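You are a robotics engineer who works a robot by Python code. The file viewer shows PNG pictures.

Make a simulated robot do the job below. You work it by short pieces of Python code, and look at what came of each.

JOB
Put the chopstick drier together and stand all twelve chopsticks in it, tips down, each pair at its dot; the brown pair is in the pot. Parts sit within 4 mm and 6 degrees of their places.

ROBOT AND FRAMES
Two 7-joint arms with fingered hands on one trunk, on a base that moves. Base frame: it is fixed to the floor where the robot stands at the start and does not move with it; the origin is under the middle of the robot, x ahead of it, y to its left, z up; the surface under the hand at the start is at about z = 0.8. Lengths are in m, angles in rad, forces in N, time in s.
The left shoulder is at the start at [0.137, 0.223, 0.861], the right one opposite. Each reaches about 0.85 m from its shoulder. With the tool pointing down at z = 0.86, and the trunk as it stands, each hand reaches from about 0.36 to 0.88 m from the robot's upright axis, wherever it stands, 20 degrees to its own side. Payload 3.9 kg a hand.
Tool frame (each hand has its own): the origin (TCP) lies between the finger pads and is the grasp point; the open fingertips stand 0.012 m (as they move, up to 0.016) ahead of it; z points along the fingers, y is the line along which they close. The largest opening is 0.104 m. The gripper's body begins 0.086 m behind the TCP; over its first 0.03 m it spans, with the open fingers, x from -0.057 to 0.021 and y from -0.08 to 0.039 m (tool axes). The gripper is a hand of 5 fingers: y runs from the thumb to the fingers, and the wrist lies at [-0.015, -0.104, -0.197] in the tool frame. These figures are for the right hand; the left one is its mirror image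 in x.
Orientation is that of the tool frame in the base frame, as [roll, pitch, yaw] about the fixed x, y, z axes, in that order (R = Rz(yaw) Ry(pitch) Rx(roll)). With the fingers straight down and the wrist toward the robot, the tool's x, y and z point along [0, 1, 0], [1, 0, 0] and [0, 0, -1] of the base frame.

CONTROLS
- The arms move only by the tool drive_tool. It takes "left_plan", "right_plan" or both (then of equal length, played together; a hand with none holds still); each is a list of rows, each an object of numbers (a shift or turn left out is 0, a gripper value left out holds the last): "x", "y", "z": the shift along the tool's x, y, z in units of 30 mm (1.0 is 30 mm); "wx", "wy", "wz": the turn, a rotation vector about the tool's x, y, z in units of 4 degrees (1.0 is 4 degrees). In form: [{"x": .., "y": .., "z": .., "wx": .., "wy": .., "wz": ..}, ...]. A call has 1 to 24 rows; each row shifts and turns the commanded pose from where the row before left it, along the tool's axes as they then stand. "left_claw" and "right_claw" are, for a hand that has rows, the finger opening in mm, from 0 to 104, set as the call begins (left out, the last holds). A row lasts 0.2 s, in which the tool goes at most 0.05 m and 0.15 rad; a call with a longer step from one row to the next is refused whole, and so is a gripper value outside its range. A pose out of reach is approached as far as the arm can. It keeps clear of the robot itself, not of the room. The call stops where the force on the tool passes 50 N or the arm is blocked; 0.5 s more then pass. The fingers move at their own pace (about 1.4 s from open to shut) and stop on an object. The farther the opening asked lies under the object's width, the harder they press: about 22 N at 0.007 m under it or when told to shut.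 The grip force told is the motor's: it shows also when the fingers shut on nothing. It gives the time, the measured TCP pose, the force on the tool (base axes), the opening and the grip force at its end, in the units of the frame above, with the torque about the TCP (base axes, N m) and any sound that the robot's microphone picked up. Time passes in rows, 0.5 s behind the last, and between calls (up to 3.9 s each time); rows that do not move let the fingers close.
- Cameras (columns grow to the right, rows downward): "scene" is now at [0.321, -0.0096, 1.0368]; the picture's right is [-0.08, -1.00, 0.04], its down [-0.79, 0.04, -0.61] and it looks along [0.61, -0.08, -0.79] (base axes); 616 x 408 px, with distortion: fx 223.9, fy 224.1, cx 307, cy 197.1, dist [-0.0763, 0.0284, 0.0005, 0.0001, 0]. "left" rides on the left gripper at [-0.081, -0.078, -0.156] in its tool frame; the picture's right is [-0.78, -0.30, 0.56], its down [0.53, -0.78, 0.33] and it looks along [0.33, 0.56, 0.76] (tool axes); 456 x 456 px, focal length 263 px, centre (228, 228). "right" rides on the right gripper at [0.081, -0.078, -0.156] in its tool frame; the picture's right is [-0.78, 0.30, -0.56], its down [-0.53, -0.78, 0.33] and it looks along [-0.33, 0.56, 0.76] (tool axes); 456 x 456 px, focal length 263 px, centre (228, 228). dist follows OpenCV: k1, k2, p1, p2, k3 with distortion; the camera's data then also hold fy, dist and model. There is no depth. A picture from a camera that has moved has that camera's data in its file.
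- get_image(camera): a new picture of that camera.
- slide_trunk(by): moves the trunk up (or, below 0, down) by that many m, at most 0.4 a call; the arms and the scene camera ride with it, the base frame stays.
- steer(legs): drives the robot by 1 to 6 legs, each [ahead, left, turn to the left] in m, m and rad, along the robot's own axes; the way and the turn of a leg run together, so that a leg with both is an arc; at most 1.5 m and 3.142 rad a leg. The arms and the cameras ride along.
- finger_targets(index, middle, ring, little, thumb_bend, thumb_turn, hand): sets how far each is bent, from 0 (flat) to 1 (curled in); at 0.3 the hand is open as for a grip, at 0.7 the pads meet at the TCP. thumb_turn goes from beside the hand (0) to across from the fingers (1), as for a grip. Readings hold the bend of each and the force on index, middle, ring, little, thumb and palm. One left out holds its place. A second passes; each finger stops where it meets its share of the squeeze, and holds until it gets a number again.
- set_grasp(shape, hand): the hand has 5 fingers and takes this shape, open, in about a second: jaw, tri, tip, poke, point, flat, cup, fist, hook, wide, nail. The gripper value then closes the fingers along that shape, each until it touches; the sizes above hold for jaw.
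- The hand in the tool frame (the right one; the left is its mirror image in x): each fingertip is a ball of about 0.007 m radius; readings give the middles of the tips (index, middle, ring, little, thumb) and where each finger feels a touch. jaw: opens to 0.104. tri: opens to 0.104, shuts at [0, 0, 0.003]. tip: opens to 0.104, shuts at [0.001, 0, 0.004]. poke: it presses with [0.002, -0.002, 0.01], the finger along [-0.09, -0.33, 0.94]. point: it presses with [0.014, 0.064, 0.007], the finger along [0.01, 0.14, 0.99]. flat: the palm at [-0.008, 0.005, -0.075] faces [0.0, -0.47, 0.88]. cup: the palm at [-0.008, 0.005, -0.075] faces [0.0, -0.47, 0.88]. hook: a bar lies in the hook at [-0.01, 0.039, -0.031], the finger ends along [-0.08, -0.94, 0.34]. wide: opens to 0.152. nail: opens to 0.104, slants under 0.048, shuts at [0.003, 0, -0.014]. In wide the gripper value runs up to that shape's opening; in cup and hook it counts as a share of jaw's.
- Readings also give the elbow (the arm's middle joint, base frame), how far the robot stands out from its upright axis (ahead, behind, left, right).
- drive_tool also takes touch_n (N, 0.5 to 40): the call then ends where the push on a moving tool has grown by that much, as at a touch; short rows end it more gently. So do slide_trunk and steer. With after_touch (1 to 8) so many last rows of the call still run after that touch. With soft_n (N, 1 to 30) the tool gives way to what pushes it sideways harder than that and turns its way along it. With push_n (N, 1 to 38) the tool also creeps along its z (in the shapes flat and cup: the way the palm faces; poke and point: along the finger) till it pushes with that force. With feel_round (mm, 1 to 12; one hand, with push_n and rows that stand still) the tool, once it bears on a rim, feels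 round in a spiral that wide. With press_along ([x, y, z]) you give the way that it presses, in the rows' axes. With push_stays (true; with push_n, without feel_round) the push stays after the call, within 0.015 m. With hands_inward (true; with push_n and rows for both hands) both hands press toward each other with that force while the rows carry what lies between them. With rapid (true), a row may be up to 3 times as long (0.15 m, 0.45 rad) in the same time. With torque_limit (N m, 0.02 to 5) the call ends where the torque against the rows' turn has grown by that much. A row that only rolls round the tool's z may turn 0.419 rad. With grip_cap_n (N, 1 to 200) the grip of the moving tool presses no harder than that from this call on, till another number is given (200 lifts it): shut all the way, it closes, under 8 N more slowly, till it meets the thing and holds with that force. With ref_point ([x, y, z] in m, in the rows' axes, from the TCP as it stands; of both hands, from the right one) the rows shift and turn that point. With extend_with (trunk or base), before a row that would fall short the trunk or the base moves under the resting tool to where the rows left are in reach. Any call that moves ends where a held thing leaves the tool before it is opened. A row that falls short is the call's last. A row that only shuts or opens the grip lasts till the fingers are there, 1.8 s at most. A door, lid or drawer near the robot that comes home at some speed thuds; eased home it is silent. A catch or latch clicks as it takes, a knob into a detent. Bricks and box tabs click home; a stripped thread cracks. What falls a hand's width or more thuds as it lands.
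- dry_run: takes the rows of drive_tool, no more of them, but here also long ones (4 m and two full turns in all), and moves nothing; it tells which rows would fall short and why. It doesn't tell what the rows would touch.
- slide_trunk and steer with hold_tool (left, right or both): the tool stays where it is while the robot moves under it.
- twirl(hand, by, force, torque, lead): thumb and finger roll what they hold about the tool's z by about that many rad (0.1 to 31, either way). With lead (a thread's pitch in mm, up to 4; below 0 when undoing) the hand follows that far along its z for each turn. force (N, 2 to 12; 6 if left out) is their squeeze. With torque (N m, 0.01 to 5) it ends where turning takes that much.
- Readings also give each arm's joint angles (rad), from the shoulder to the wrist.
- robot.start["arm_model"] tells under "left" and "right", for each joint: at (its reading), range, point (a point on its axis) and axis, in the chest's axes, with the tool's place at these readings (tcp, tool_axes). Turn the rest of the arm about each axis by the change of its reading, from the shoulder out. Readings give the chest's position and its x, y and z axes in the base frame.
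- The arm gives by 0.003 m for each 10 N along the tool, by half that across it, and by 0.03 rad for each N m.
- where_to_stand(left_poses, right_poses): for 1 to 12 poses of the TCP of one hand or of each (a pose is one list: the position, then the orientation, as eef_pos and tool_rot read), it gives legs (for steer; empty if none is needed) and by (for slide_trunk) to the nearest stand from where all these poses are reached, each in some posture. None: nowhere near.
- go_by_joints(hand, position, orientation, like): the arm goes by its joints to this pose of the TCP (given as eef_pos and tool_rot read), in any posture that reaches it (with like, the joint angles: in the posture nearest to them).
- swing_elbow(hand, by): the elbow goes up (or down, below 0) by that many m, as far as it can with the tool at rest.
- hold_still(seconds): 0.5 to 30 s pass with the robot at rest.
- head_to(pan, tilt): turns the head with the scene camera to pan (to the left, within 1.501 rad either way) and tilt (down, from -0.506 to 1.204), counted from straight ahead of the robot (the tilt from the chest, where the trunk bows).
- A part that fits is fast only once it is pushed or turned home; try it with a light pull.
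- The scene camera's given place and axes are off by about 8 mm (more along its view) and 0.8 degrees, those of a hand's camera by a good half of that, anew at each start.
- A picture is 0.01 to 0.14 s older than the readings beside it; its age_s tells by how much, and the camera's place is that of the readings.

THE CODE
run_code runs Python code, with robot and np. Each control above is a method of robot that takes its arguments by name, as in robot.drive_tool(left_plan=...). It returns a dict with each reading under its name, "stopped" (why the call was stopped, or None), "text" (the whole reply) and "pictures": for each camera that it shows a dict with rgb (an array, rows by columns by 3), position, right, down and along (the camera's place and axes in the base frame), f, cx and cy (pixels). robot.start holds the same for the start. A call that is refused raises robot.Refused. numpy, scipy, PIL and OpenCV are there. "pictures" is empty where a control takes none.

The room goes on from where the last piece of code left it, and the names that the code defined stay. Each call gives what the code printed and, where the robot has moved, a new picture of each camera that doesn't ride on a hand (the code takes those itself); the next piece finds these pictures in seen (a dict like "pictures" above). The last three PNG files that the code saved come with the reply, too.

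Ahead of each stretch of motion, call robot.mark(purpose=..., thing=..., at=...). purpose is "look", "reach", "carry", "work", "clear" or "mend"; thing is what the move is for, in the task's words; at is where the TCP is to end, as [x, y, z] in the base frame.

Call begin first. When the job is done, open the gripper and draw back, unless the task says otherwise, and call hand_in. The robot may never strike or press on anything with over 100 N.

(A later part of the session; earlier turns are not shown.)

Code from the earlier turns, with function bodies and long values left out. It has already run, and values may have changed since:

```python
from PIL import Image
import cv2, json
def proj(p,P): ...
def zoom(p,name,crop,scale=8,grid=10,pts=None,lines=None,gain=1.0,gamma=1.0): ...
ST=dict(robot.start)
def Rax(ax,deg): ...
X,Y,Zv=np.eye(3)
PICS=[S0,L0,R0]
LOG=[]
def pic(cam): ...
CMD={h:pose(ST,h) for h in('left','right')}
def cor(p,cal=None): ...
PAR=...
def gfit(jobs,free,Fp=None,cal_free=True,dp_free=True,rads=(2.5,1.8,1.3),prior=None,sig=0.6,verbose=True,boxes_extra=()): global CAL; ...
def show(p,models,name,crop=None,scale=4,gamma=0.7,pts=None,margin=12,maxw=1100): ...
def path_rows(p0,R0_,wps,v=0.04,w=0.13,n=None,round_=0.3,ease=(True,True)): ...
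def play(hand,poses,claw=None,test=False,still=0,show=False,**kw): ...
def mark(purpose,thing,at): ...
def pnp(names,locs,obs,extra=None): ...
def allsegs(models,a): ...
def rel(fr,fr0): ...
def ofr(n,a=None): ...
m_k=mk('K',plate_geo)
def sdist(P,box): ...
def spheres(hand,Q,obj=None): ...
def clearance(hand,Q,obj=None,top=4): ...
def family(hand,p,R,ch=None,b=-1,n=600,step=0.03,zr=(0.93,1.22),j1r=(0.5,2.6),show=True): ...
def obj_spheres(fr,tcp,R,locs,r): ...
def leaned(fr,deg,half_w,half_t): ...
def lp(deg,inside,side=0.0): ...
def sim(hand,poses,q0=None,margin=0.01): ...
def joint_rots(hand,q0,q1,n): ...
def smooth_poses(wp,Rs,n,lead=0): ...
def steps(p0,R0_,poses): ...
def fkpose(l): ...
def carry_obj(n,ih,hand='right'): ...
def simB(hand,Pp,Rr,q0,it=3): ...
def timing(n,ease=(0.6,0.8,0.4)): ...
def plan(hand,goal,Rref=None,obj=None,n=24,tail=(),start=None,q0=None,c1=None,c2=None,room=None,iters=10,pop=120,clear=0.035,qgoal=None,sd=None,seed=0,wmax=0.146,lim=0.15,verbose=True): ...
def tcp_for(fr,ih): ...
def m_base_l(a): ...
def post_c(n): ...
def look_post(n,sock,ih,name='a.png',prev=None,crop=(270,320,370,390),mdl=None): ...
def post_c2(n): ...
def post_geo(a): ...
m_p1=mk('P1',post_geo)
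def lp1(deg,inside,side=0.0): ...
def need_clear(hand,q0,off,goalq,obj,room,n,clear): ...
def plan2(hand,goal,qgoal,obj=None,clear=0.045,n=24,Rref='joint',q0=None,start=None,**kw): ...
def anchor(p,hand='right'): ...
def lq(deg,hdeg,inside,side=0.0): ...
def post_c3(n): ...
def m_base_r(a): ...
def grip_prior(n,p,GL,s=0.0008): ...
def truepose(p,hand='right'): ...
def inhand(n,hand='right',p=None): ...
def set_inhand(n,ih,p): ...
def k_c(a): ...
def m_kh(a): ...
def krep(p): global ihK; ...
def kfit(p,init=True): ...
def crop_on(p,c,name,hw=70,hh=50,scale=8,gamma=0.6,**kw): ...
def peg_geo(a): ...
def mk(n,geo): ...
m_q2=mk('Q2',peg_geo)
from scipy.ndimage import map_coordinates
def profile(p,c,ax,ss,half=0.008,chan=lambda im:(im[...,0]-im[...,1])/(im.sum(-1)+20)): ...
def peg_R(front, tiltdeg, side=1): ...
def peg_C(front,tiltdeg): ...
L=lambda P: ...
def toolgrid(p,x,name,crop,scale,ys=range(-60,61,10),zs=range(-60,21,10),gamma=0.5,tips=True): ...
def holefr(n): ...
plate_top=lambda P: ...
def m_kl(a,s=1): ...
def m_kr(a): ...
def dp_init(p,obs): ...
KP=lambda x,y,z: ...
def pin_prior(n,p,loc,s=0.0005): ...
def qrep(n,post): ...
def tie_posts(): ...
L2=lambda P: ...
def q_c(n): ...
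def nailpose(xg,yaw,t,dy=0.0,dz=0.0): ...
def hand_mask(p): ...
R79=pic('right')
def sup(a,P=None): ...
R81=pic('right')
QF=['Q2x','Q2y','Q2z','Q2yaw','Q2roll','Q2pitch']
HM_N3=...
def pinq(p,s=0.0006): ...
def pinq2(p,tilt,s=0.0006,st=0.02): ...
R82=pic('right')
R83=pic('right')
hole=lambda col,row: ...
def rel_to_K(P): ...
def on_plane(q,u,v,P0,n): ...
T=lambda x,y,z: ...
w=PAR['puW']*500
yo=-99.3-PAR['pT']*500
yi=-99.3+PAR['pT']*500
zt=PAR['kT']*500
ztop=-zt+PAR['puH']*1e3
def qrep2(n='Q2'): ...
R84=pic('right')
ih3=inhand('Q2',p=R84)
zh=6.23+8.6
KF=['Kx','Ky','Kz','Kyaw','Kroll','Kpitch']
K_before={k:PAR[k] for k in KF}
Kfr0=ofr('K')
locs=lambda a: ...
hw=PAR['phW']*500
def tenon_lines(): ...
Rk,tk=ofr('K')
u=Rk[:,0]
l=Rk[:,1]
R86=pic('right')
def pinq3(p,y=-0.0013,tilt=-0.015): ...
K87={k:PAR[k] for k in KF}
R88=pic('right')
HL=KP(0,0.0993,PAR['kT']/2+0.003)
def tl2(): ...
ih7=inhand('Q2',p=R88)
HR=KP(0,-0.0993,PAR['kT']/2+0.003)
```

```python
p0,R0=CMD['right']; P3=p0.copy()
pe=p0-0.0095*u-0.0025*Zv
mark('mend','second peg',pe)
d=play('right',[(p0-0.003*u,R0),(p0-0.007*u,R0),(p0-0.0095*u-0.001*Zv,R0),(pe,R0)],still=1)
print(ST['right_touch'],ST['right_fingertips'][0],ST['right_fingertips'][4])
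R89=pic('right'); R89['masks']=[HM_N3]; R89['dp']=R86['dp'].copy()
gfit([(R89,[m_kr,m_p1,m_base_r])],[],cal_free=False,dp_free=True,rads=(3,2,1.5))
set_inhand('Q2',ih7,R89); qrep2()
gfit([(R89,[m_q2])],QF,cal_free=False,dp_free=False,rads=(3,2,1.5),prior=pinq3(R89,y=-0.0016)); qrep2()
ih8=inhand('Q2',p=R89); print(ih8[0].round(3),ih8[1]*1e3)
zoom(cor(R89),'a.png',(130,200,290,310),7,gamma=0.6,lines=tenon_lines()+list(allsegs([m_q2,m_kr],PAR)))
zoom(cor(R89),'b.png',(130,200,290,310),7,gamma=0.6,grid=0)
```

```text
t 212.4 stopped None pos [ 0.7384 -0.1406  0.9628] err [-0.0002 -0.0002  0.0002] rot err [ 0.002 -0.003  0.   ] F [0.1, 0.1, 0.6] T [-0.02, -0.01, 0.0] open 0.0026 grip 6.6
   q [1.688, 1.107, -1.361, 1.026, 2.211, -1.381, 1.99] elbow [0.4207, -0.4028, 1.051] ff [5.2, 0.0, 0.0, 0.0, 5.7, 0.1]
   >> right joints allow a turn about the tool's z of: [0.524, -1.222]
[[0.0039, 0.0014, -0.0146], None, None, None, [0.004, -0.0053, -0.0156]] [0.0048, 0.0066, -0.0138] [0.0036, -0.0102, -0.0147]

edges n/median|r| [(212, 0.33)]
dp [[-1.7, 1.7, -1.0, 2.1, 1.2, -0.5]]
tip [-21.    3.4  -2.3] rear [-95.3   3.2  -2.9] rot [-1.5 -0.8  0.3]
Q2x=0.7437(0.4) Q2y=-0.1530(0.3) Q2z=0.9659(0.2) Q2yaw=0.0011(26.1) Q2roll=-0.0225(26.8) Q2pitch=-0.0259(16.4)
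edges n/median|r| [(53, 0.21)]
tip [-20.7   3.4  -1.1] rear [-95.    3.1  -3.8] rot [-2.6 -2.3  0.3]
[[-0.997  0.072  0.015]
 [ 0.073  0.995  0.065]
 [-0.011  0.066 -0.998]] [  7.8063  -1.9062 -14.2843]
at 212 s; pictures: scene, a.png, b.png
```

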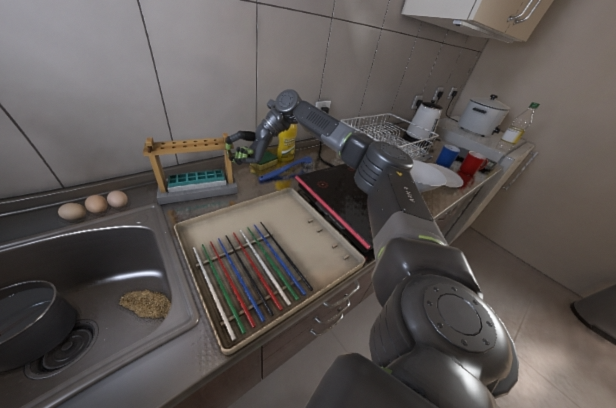

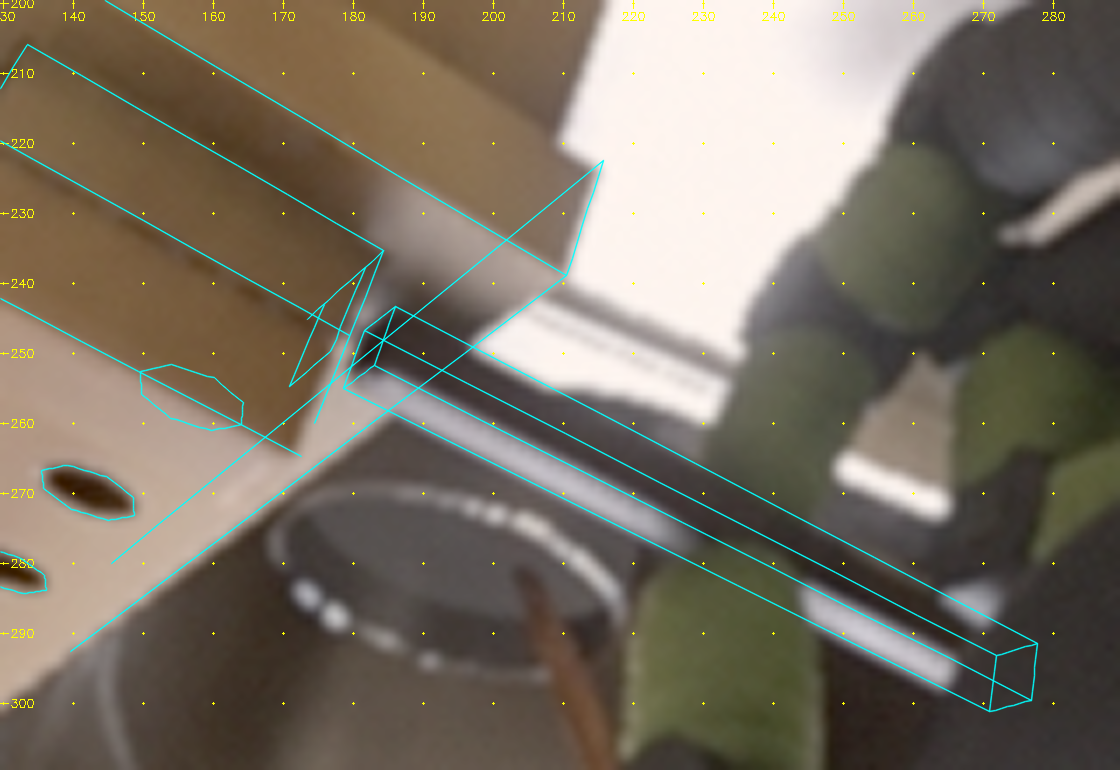

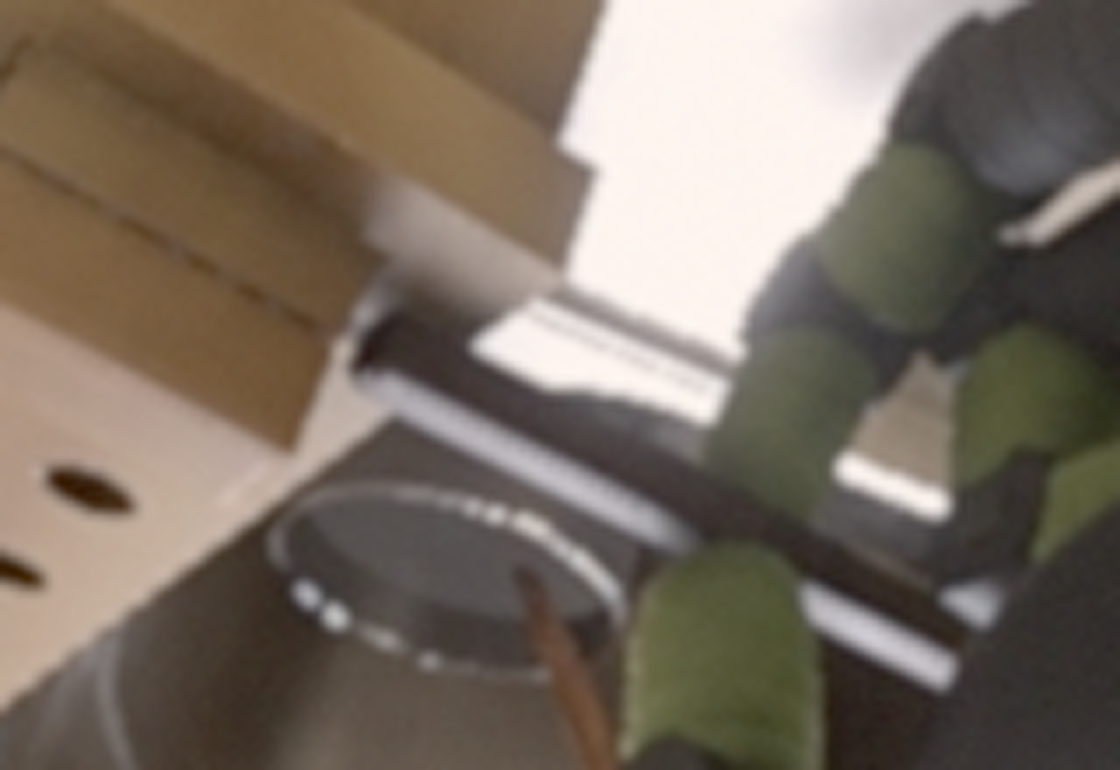

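```python
p0,R0=CMD['right']
f=ofr('Q2'); dR=Rax(u,1.5); cpos=truepose(R89)[0]
pe=p0+(dR@(cpos-f[1])+f[1]-cpos)+0.00315*Zv-0.00135*l+0.0025*u; Re=dR@R0
mark('work','second peg',pe+0.025*u)
d=play('right',path_rows(p0,R0,[(pe,Re)],n=3),still=1)
R90=pic('right'); R90['masks']=[HM_N3]; R90['dp']=R89['dp'].copy()
gfit([(R90,[m_kr,m_p1,m_base_r])],[],cal_free=False,dp_free=True,rads=(3,2,1.5))
set_inhand('Q2',ih7,R90); qrep2()
gfit([(R90,[m_q2])],QF,cal_free=False,dp_free=False,rads=(2,1.5),prior=pinq3(R90,y=-0.0016)); qrep2()
ih9=inhand('Q2',p=R90); print(ih9[0].round(3),ih9[1]*1e3)
zoom(cor(R90),'a.png',(130,200,290,310),7,gamma=0.6,lines=tenon_lines()+list(allsegs([m_q2,m_kr],PAR)))
zoom(cor(R90),'b.png',(130,200,290,310),7,gamma=0.6,grid=0)
```

```text
t 213.5 stopped None pos [ 0.7416 -0.1418  0.9661] err [0.0006 0.0001 0.    ] rot err [-0.     0.001 -0.001] F [0.7, 0.8, -0.7] T [-0.02, 0.0, -0.02] open 0.003 grip 7.3
   q [1.681, 1.1, -1.349, 0.998, 2.232, -1.389, 1.97] elbow [0.4179, -0.4009, 1.0515] ff [5.9, 0.0, 0.1, 0.1, 5.8, 0.0]
   >> right joints allow a turn about the tool's z of: [0.524, -1.222]

edges n/median|r| [(214, 0.31)]
dp [[-1.5, 2.1, -0.3, 1.3, -0.1, -0.1]]
tip [-18.3   1.9   0.5] rear [-92.6   1.7   0.2] rot [-0.1 -0.5  0.3]
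Q2x=0.7453(0.3) Q2y=-0.1550(0.3) Q2z=0.9688(0.1) Q2yaw=0.0087(26.4) Q2roll=0.0261(29.4) Q2pitch=0.0097(16.4)
edges n/median|r| [(59, 0.3)]
tip [-18.9   1.8   0.1] rear [-93.2   1.    0.6] rot [1.4 0.1 0.8]
[[-0.999  0.032  0.026]
 [ 0.035  0.993  0.11 ]
 [-0.022  0.111 -0.994]] [  6.8814  -1.7046 -14.6811]
at 214 s; pictures: scene, a.png, b.png
```

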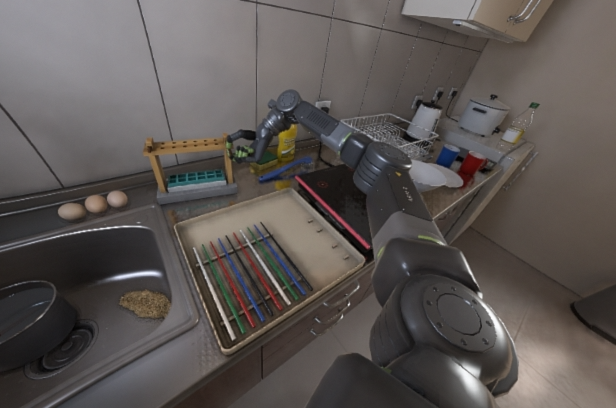

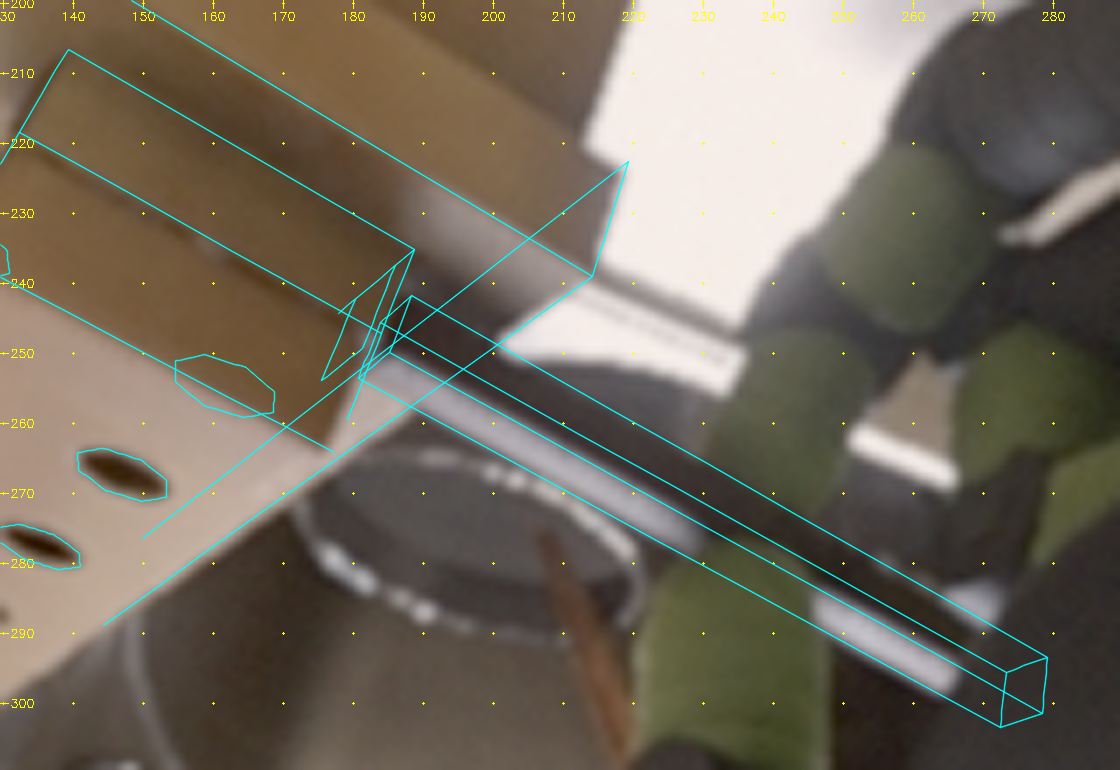

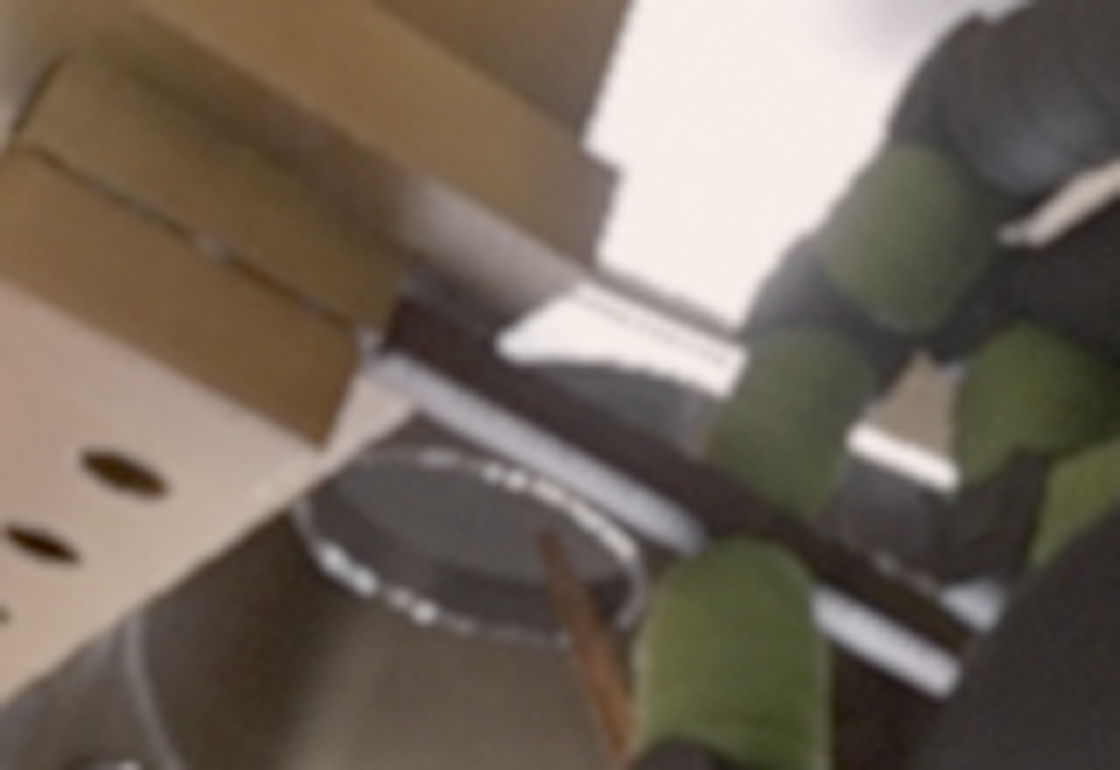

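```python
p0,R0=CMD['right']; sh=0.0008*Zv+0.00015*l
d=play('right',[(p0+s*1e-3*u+sh,R0) for s in(0.3,1.5,3.2,5,6.5,7.5)],touch_n=1.5)
print(ST['right_touch'])
R91=pic('right'); R91['masks']=[HM_N3]; R91['dp']=R90['dp'].copy()
show(R91,[m_kr,m_base_r,m_p1],'a.png',(60,30,330,330),3)
zoom(cor(R91),'b.png',(130,200,290,310),7,gamma=0.6)
```

```text
t 214.9 stopped None pos [ 0.7484 -0.1419  0.9679] err [-0.0001  0.0004  0.001 ] rot err [0.002 0.002 0.   ] F [0.0, 0.2, 0.9] T [0.0, -0.01, -0.04] open 0.0027 grip 6.8
   q [1.686, 1.075, -1.346, 0.951, 2.231, -1.407, 1.955] elbow [0.4224, -0.3959, 1.0548] ff [5.8, 0.0, 0.0, 0.0, 5.9, 0.1]
   >> right joints allow a turn about the tool's z of: [0.349, -1.222]
[[0.0043, 0.0016, -0.0138], None, None, None, [0.0033, -0.0044, -0.0144]]
at 215 s; pictures: scene, a.png, b.png
```

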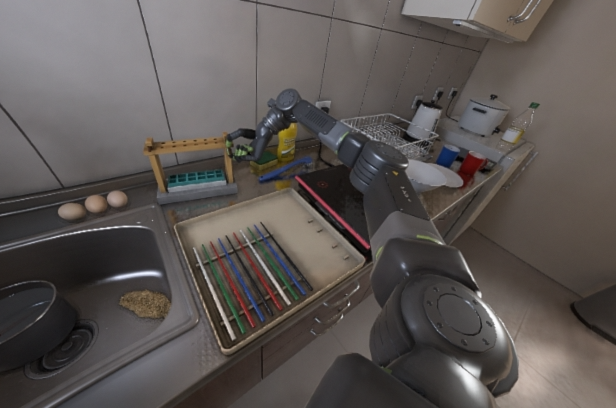

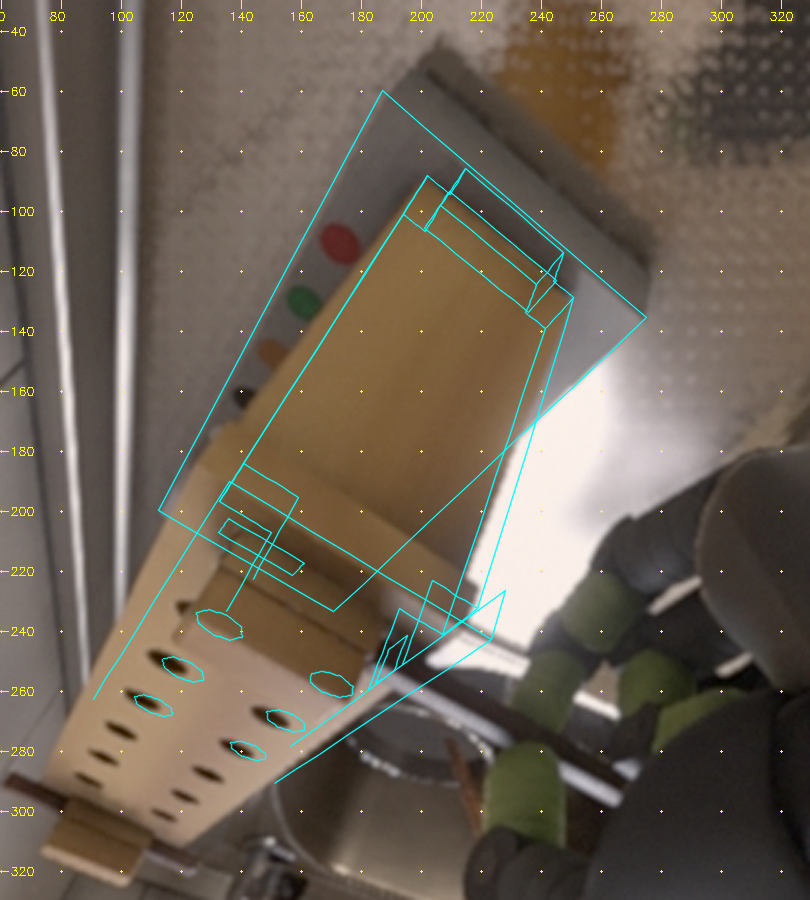

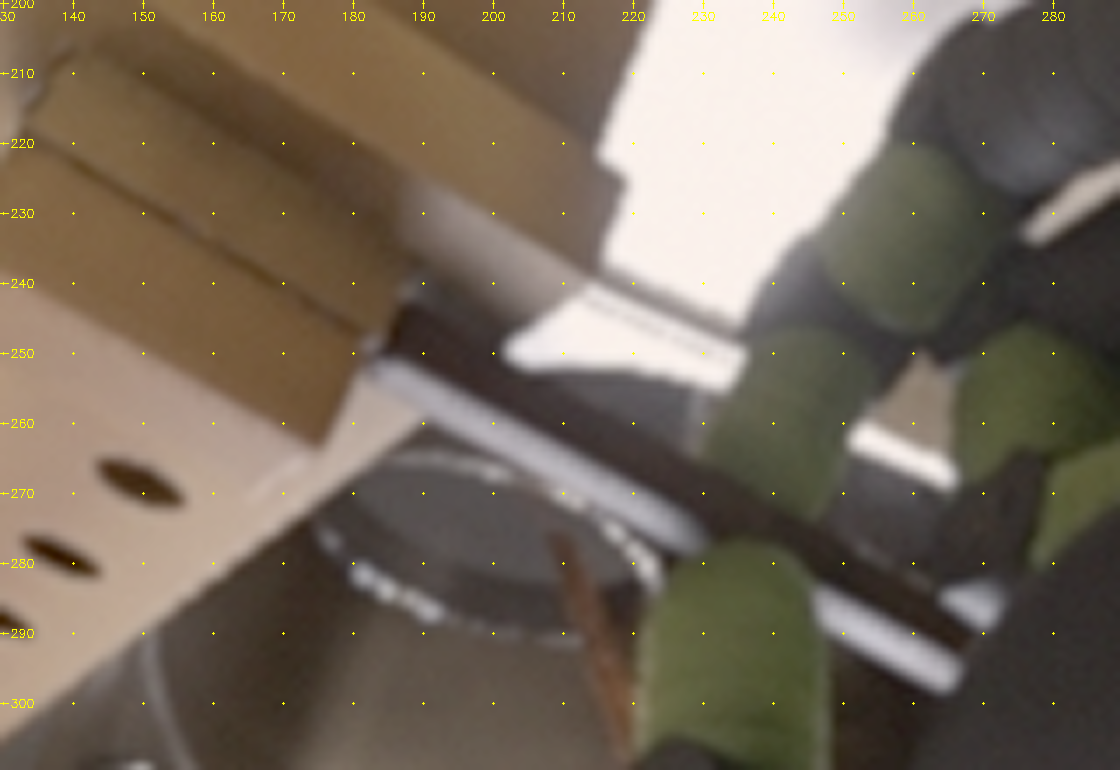

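```python
ims=[]
for i in(87,88,90,92):
    p=PICS[i]; print(i,p['st']['right_touch'],p['st']['right_fingertips'][0],p['st']['right_fingertips'][4],p['st']['right_opening'],p['st']['right_finger forces'],truepose(p)[1].round(2).tolist())
    ims.append(zoom(cor(p),None,(130,200,260,300),5,gamma=0.6,grid=0))
Image.fromarray(np.concatenate([np.concatenate(ims[:2],1),np.concatenate(ims[2:],1)],0)).save('a.png')
ims=[zoom(cor(p),None,(165,225,245,290),8,gamma=0.6,grid=0) for p in(R79,R82,R83,R90)]
Image.fromarray(np.concatenate([np.concatenate(ims[:2],1),np.concatenate(ims[2:],1)],0)).save('b.png')
for L in LOG:
    t=L.get('right_touch')
    if t and t[0] and t[4]: 
        a=np.array(t[0]);b=np.array(t[4]); f=np.array(L['right_fingertips'])
        print(L['time'],'touch d %.1f'%(np.linalg.norm(a-b)*1e3),'balls %.1f'%(np.linalg.norm(f[0]-f[4])*1e3),'open',L['right_opening'],L['right_finger forces'][0],end=' | ')
```

```text
87 [[0.0004, 0.0041, 0.0042], None, None, None, [0.0006, -0.0028, 0.0024]] [0.0011, 0.0082, 0.0037] [-0.0001, -0.0084, 0.0024] 0.0056 [2.5, 0.0, 0.1, 0.1, 2.4, 0.0] [[-0.61, 0.28, -0.74], [0.41, 0.91, -0.0], [0.67, -0.31, -0.67]]
88 [[0.0008, 0.0034, 0.0038], None, None, None, [0.0011, -0.0028, 0.0029]] [0.0011, 0.0082, 0.0037] [-0.0001, -0.0084, 0.0024] 0.0047 [2.4, 0.1, 0.1, 0.1, 2.4, 0.1] [[0.9, -0.07, 0.42], [-0.42, 0.07, 0.91], [-0.09, -1.0, 0.03]]
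90 [[0.001, 0.0043, 0.0036], None, None, None, [0.0009, -0.0034, 0.0035]] [0.0011, 0.0082, 0.0037] [-0.0001, -0.0084, 0.0024] 0.0046 [2.7, 0.0, 0.0, 0.0, 2.5, 0.0] [[0.9, -0.08, 0.42], [-0.42, -0.02, 0.91], [-0.06, -1.0, -0.05]]
92 [[0.0012, 0.0039, 0.0035], None, None, None, [0.0008, -0.0038, 0.0034]] [0.0011, 0.0082, 0.0037] [-0.0001, -0.0084, 0.0024] 0.0046 [2.5, 0.0, 0.0, 0.0, 2.6, 0.1] [[0.9, -0.08, 0.42], [-0.42, -0.02, 0.91], [-0.06, -1.0, -0.05]]
16.5 touch d 9.1 balls 14.1 open 0.0 6.3 | 19.5 touch d 8.5 balls 15.6 open 0.0 9.6 | 20.6 touch d 9.4 balls 15.4 open 0.0 10.0 | 22.5 touch d 10.2 balls 15.4 open 0.0 9.9 | 30.2 touch d 46.9 balls 57.0 open 0.0416 7.0 | 33.6 touch d 48.5 balls 57.0 open 0.0409 6.0 | 35.9 touch d 48.1 balls 57.0 open 0.0409 6.1 | 49.3 touch d 16.6 balls 22.7 open 0.0078 11.7 | 50.9 touch d 17.4 balls 22.7 open 0.0078 12.1 | 56.9 touch d 15.2 balls 23.6 open 0.0078 11.2 | 58.3 touch d 16.8 balls 23.2 open 0.0079 12.1 | 59.2 touch d 16.3 balls 23.2 open 0.0069 10.5 | 60.2 touch d 17.0 balls 23.2 open 0.0069 10.5 | 62.1 touch d 16.7 balls 23.2 open 0.0078 12.0 | 64.6 touch d 17.3 balls 24.6 open 0.0074 10.5 | 76.0 touch d 16.9 balls 25.4 open 0.0118 6.6 | 77.7 touch d 14.1 balls 25.3 open 0.0107 3.6 | 80.5 touch d 14.8 balls 26.1 open 0.0102 2.1 | 84.6 touch d 16.2 balls 25.5 open 0.0104 8.4 | 86.2 touch d 16.5 balls 22.5 open 0.009 11.4 | 92.2 touch d 15.8 balls 23.4 open 0.009 10.9 | 93.5 touch d 16.0 balls 23.4 open 0.009 11.0 | 95.9 touch d 17.3 balls 23.4 open 0.0087 10.7 | 109.6 touch d 14.9 balls 23.4 open 0.005 12.0 | 114.8 touch d 12.9 balls 22.2 open 0.0047 12.4 | 117.1 touch d 14.0 balls 21.7 open 0.0057 13.3 | 119.2 touch d 16.9 balls 23.7 open 0.0034 14.1 | 121.4 touch d 16.0 balls 21.9 open 0.0034 15.5 | 123.7 touch d 14.9 balls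 22.3 open 0.0037 14.1 | 125.7 touch d 14.9 balls 21.6 open 0.0042 14.7 | 138.4 touch d 6.2 balls 18.3 open 0.0056 2.5 | 141.1 touch d 7.1 balls 16.7 open 0.0056 2.5 | 145.9 touch d 6.3 balls 16.7 open 0.0047 2.4 | 147.8 touch d 7.7 balls 16.7 open 0.0046 2.7 | 149.2 touch d 7.7 balls 16.7 open 0.0046 2.5 | 151.6 touch d 7.4 balls 16.7 open 0.0046 2.7 | 174.2 touch d 14.5 balls 21.1 open 0.0064 1.9 | 175.7 touch d 6.3 balls 19.2 open 0.005 1.4 | 187.8 touch d 14.7 balls 18.9 open 0.0067 4.6 | 188.8 touch d 9.0 balls 18.6 open 0.0039 11.6 | 189.8 touch d 7.7 balls 18.9 open 0.0033 8.5 | 191.8 touch d 7.0 balls 17.9 open 0.0029 9.1 | 194.9 touch d 9.3 balls 16.8 open 0.0034 7.1 | 198.7 touch d 7.0 balls 17.1 open 0.0029 5.4 | 199.9 touch d 6.9 balls 17.1 open 0.0028 5.5 | 204.0 touch d 6.2 balls 17.1 open 0.0028 5.5 | 205.5 touch d 7.2 balls 17.1 open 0.0028 5.3 | 207.0 touch d 6.6 balls 17.1 open 0.0028 5.4 | 208.1 touch d 8.4 balls 17.1 open 0.0028 5.5 | 209.2 touch d 6.7 balls 17.1 open 0.0028 5.4 | 211.3 touch d 7.6 balls 17.9 open 0.0026 5.1 | 212.4 touch d 6.8 balls 16.9 open 0.0026 5.2 | 213.5 touch d 7.0 balls 17.7 open 0.003 5.9 | 214.9 touch d 6.1 balls 17.7 open 0.0027 5.8 |
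at 215 s; pictures: a.png, b.png
```

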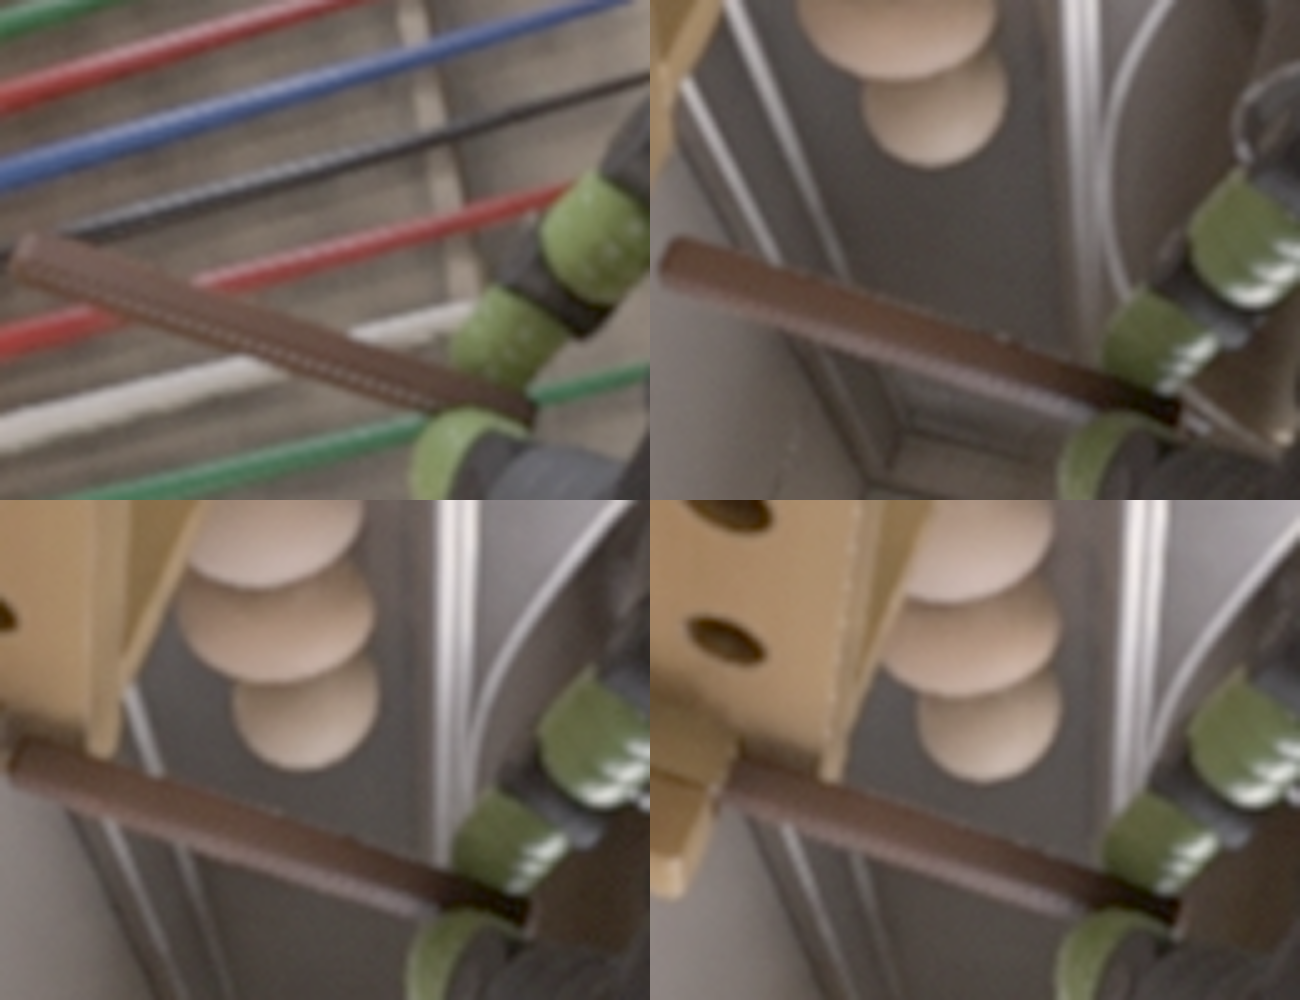

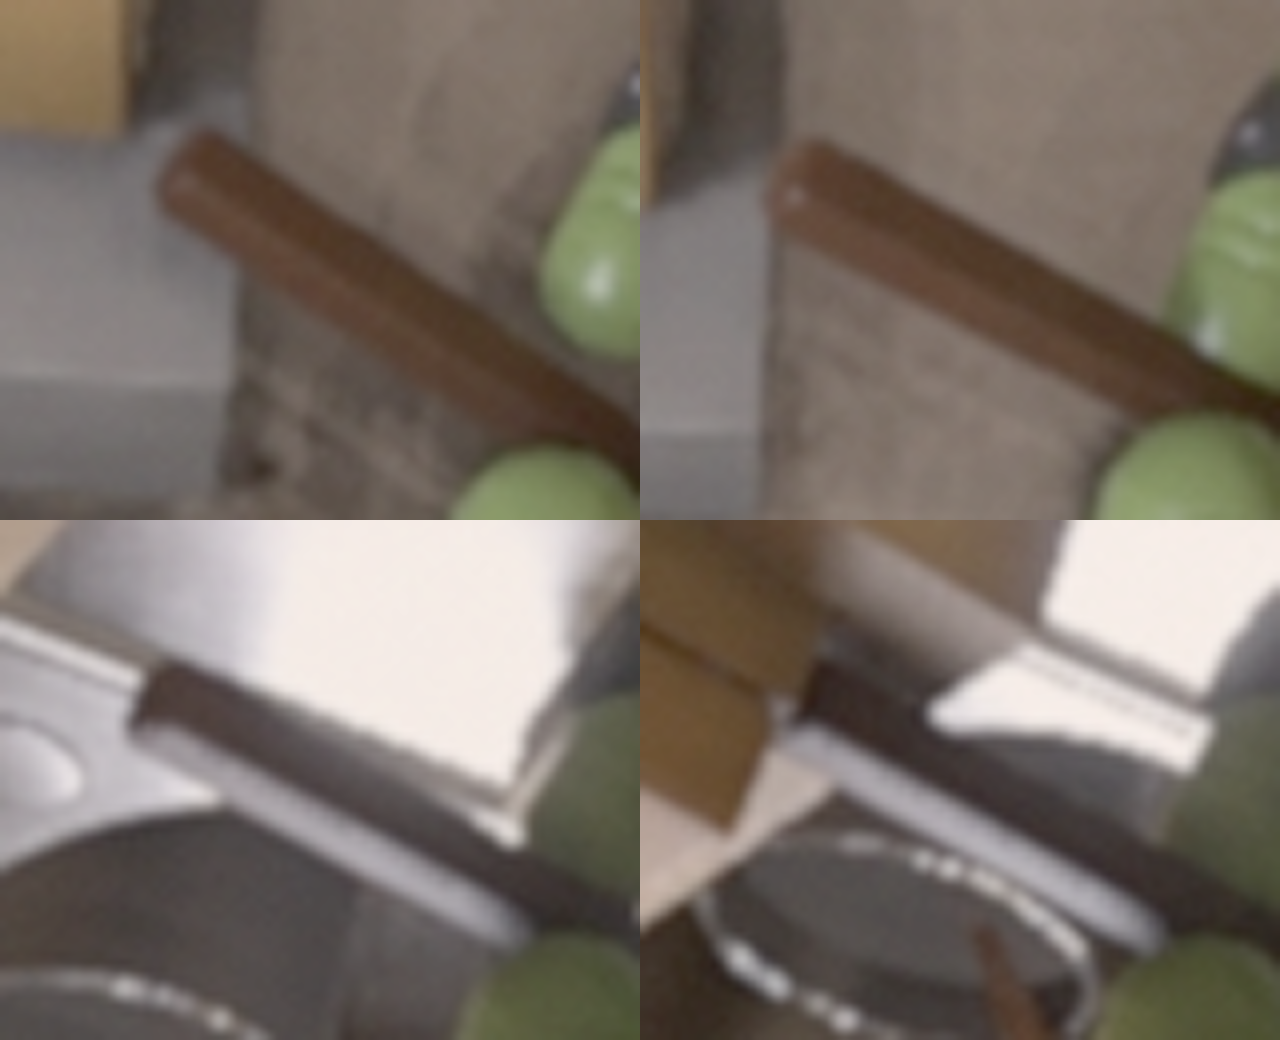

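```python
def xprof(p,a,b,half=10):
    a=np.array(a,float);b=np.array(b,float); t=(b-a)/np.linalg.norm(b-a); n=np.array([-t[1],t[0]]); s=np.arange(-half,half+.01,0.5)
    P=np.linspace(a,b,40)[:,None]+s[None,:,None]*n; im=(p['rgb']/255.)**2.2
    return s,np.stack([map_coordinates(im[...,c],[P[...,1],P[...,0]],order=3).mean(0) for c in range(3)],1)
def plot(curves,name,W=900,Hh=260):
    rows=[]
    for lab,(s,v) in curves:
        im=np.full((Hh,W,3),255,np.uint8); v=v**(1/2.2); mx=v.max(); mn=v.min()
        for k in range(int(s[0]),int(s[-1])+1):
            x=int((k-s[0])/(s[-1]-s[0])*(W-1)); cv2.line(im,(x,0),(x,Hh),(220,220,220),1); cv2.putText(im,str(k),(x,Hh-4),0,0.4,(0,0,0),1)
        for c,col in enumerate([(255,0,0),(0,160,0),(0,0,255)]):
            pts=np.stack([(s-s[0])/(s[-1]-s[0])*(W-1),(1-(v[:,c]-mn)/(mx-mn))*(Hh-30)+5],1).astype(np.int32); cv2.polylines(im,[pts],False,col,1,cv2.LINE_AA)
        cv2.putText(im,lab,(5,15),0,0.5,(0,0,0),1); rows.append(im)
    Image.fromarray(np.concatenate(rows,0)).save(name)
def axis_uv(p,ih,s0,s1):
    pos,R=truepose(p); return proj(cor(p),[pos+R@(ih[1]+s*ih[0][:,0]) for s in(s0,s1)])
cv_=[]
for nm,p,ih in(('R81',R81,ih3),('R82',R82,ih3),('R83',R83,ih3),('R90',R90,ih9)):
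    a,b=axis_uv(p,ih,-0.028,-0.014); cv_.append((nm,xprof(p,a,b)))
plot(cv_,'a.png')
cv_=[('87',xprof(PICS[87],(150,256.2),(190,269.3))),('88',xprof(PICS[88],(160,258.6),(200,271.8))),('90',xprof(PICS[90],(160,261),(200,272.8)))]
plot(cv_,'b.png')
```

```text
at 215 s; pictures: a.png, b.png
```

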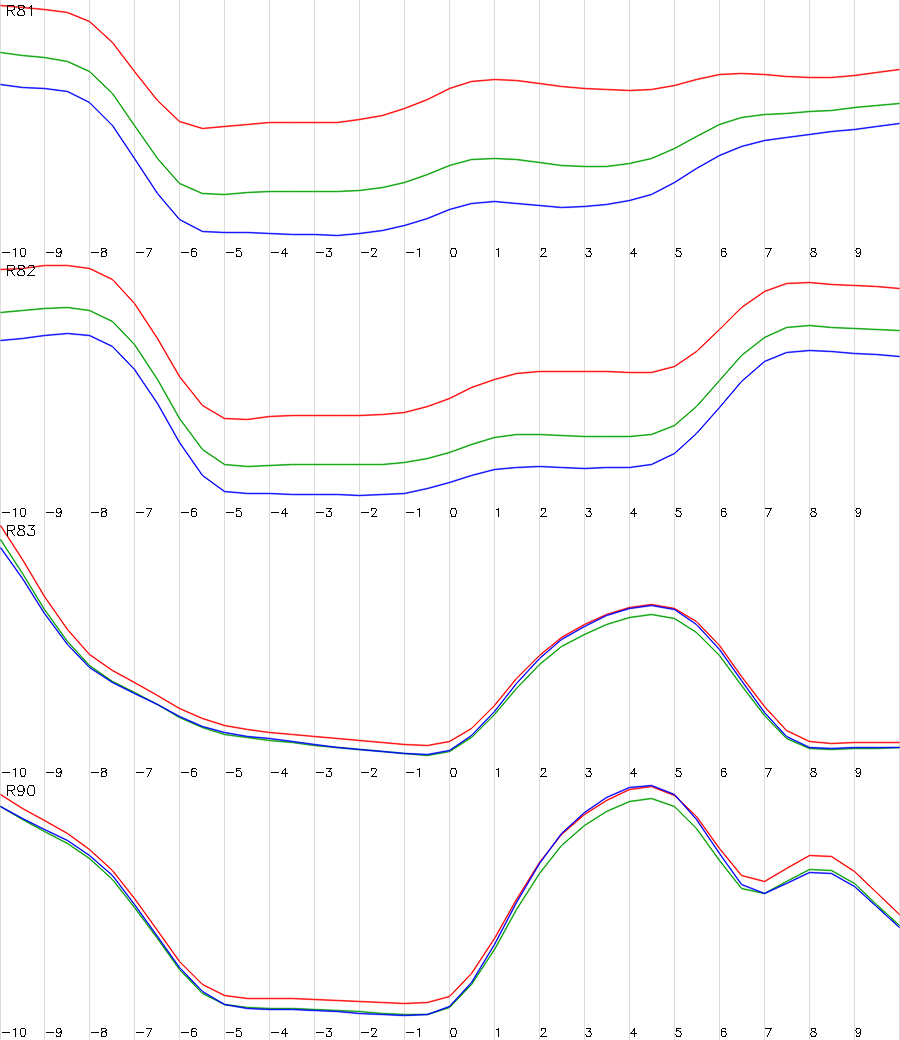

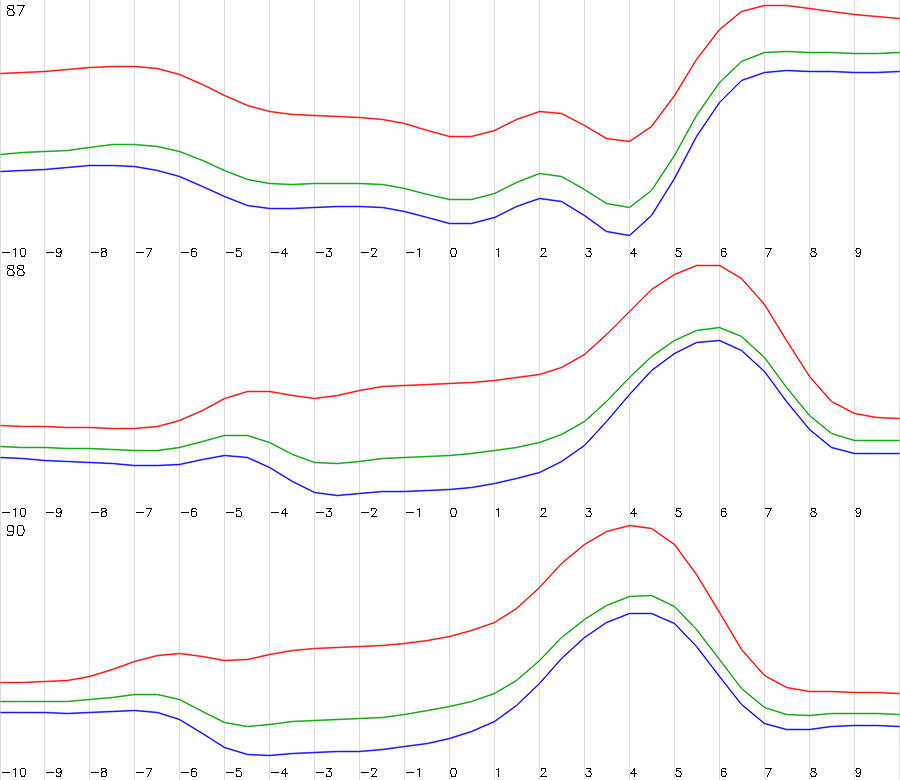

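```python
PAR.update(K_before)
def darkline(p,a,b,n=10,half=3):
    a=np.array(a,float);b=np.array(b,float); t=(b-a)/np.linalg.norm(b-a); nn=np.array([-t[1],t[0]]); s=np.arange(-half,half+.01,0.1); im=p['rgb'].astype(float).sum(-1); out=[]
    for f in np.linspace(0,1,n):
        P=(a+f*(b-a))[None,None]+np.linspace(-2,2,5)[:,None,None]*t+s[None,:,None]*nn; v=map_coordinates(im,[P[...,1],P[...,0]],order=3).mean(0)
        v=v-np.linspace(v[0],v[-1],len(v)); out.append(a+f*(b-a)+s[v.argmin()]*nn)
    return np.array(out)
for nm,p in(('R83',R83),('R84',R84),('R86',R86),('R89',R89),('R90',R90)):
    a,b=proj(cor(p),[T(11,yo,15.6),T(-11,yo,15.6)]); uv=darkline(p,a,b)
    zz=np.array([rel_to_K(on_plane(cor(p),*x,T(0,yo,0),Rk[:,1])) for x in uv]); print(nm,'crease z',np.median(zz[:,2]),zz[:,2])
# frontal view
p=R82; p['masks']=[HM_N3]
zoom(cor(p),'a.png',(0,0,220,110),5,gamma=0.7,lines=tl2()+list(allsegs([m_k],PAR)))
zoom(cor(p),'b.png',(60,0,200,90),8,gamma=0.9,grid=10)
```

```text
R83 crease z 15.649999999999999 [15.5 15.5 15.6 15.6 15.6 15.7 15.7 15.7 15.9 15.9]
R84 crease z 15.55 [15.5 15.4 15.4 15.5 15.5 15.6 15.7 15.7 15.7 15.6]
R86 crease z 16.0 [16.  16.  15.9 16.  16.  16.  16.  16.2 16.1 16.1]
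R89 crease z 15.7 [15.6 15.7 15.7 15.8 15.7 15.7 15.7 15.8 15.7 15.7]
R90 crease z 15.7 [15.8 15.8 15.7 15.7 15.7 16.7 15.7 15.8 15.7 15.7]
at 215 s; pictures: a.png, b.png
```

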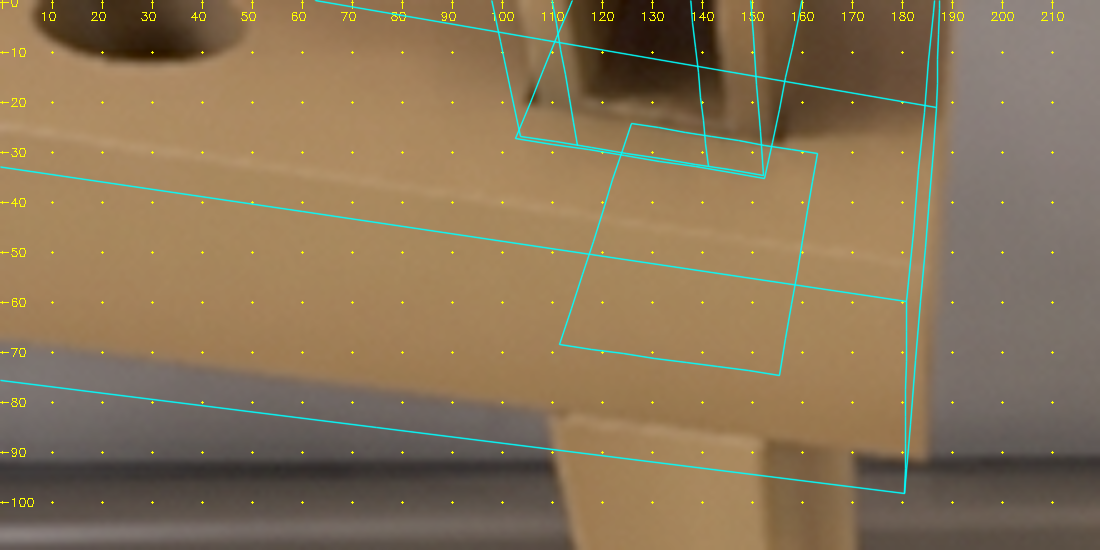

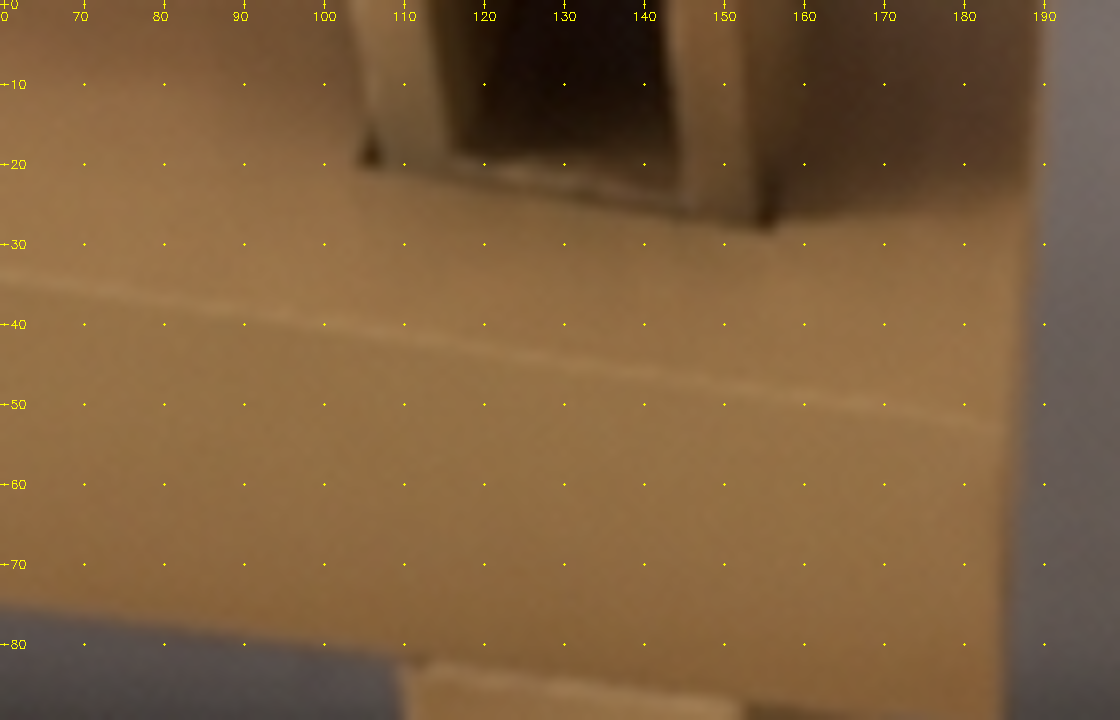

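```python
p0,R0=CMD['right']
set_inhand('Q2',ih9,R91); f=ofr('Q2'); cpos=truepose(R91)[0]; dR=Rax(u,-3.5)
pe=p0+(dR@(cpos-f[1])+f[1]-cpos)-0.0003*Zv+0.0009*l-0.0085*u; Re=dR@R0
mark('mend','second peg',pe)
d=play('right',path_rows(p0,R0,[(p0-0.007*u,R0),(pe,Re)],n=5,v=[0.003,0.001]),still=1)
R92=pic('right'); R92['masks']=[HM_N3]; R92['dp']=R90['dp'].copy()
gfit([(R92,[m_kr,m_p1,m_base_r])],[],cal_free=False,dp_free=True,rads=(3,2,1.5))
set_inhand('Q2',ih9,R92); qrep2()
gfit([(R92,[m_q2])],QF,cal_free=False,dp_free=False,rads=(2,1.5),prior=pinq3(R92,y=-0.0016)); qrep2()
ih10=inhand('Q2',p=R92); print(ih10[0].round(3),ih10[1]*1e3)
cam=rel_to_K(np.array(cor(R92)['position'])); print('ratio',(-99.3-cam[1])/(cam[2]-11))
a,b=proj(cor(R92),[T(11,yo,15.6),T(-11,yo,15.6)]); print('crease',np.median([rel_to_K(on_plane(cor(R92),*x,T(0,yo,0),Rk[:,1]))[2] for x in darkline(R92,a,b)]))
zoom(cor(R92),'a.png',(130,200,290,310),7,gamma=0.6,lines=tenon_lines()+list(allsegs([m_q2,m_kr],PAR)))
zoom(cor(R92),'b.png',(130,200,290,310),7,gamma=0.6,grid=0)
```

```text
t 216.4 stopped None pos [ 0.739  -0.1421  0.9666] err [-0.0011 -0.0011  0.0009] rot err [-0.002  0.001 -0.001] F [0.8, -0.2, 0.7] T [0.02, 0.01, 0.01] open 0.0027 grip 6.6
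   q [1.765, 1.096, -1.44, 1.016, 2.208, -1.4, 2.005] elbow [0.4211, -0.4014, 1.0642] ff [6.0, 0.1, 0.0, 0.0, 5.8, 0.0]
   >> right joints allow a turn about the tool's z of: [0.524, -1.396]

edges n/median|r| [(217, 0.41)]
dp [[-2.1, 1.2, -1.2, 2.1, 0.8, 0.3]]
tip [-20.2   2.5   0.7] rear [-94.5   1.6   1.2] rot [-2.2  0.1  0.8]
Q2x=0.7448(0.3) Q2y=-0.1548(0.3) Q2z=0.9695(0.2) Q2yaw=0.0076(24.4) Q2roll=-0.0262(26.4) Q2pitch=-0.0056(17.0)
edges n/median|r| [(55, 0.22)]
tip [-19.4   2.4   1.1] rear [-93.7   1.    1.1] rot [-3.7 -0.3  1.2]
[[-0.999  0.041  0.032]
 [ 0.043  0.995  0.084]
 [-0.028  0.086 -0.996]] [  7.6985  -1.7683 -15.0541]
ratio 1.4000000000000001
crease 15.9
at 216 s; pictures: scene, a.png, b.png
```

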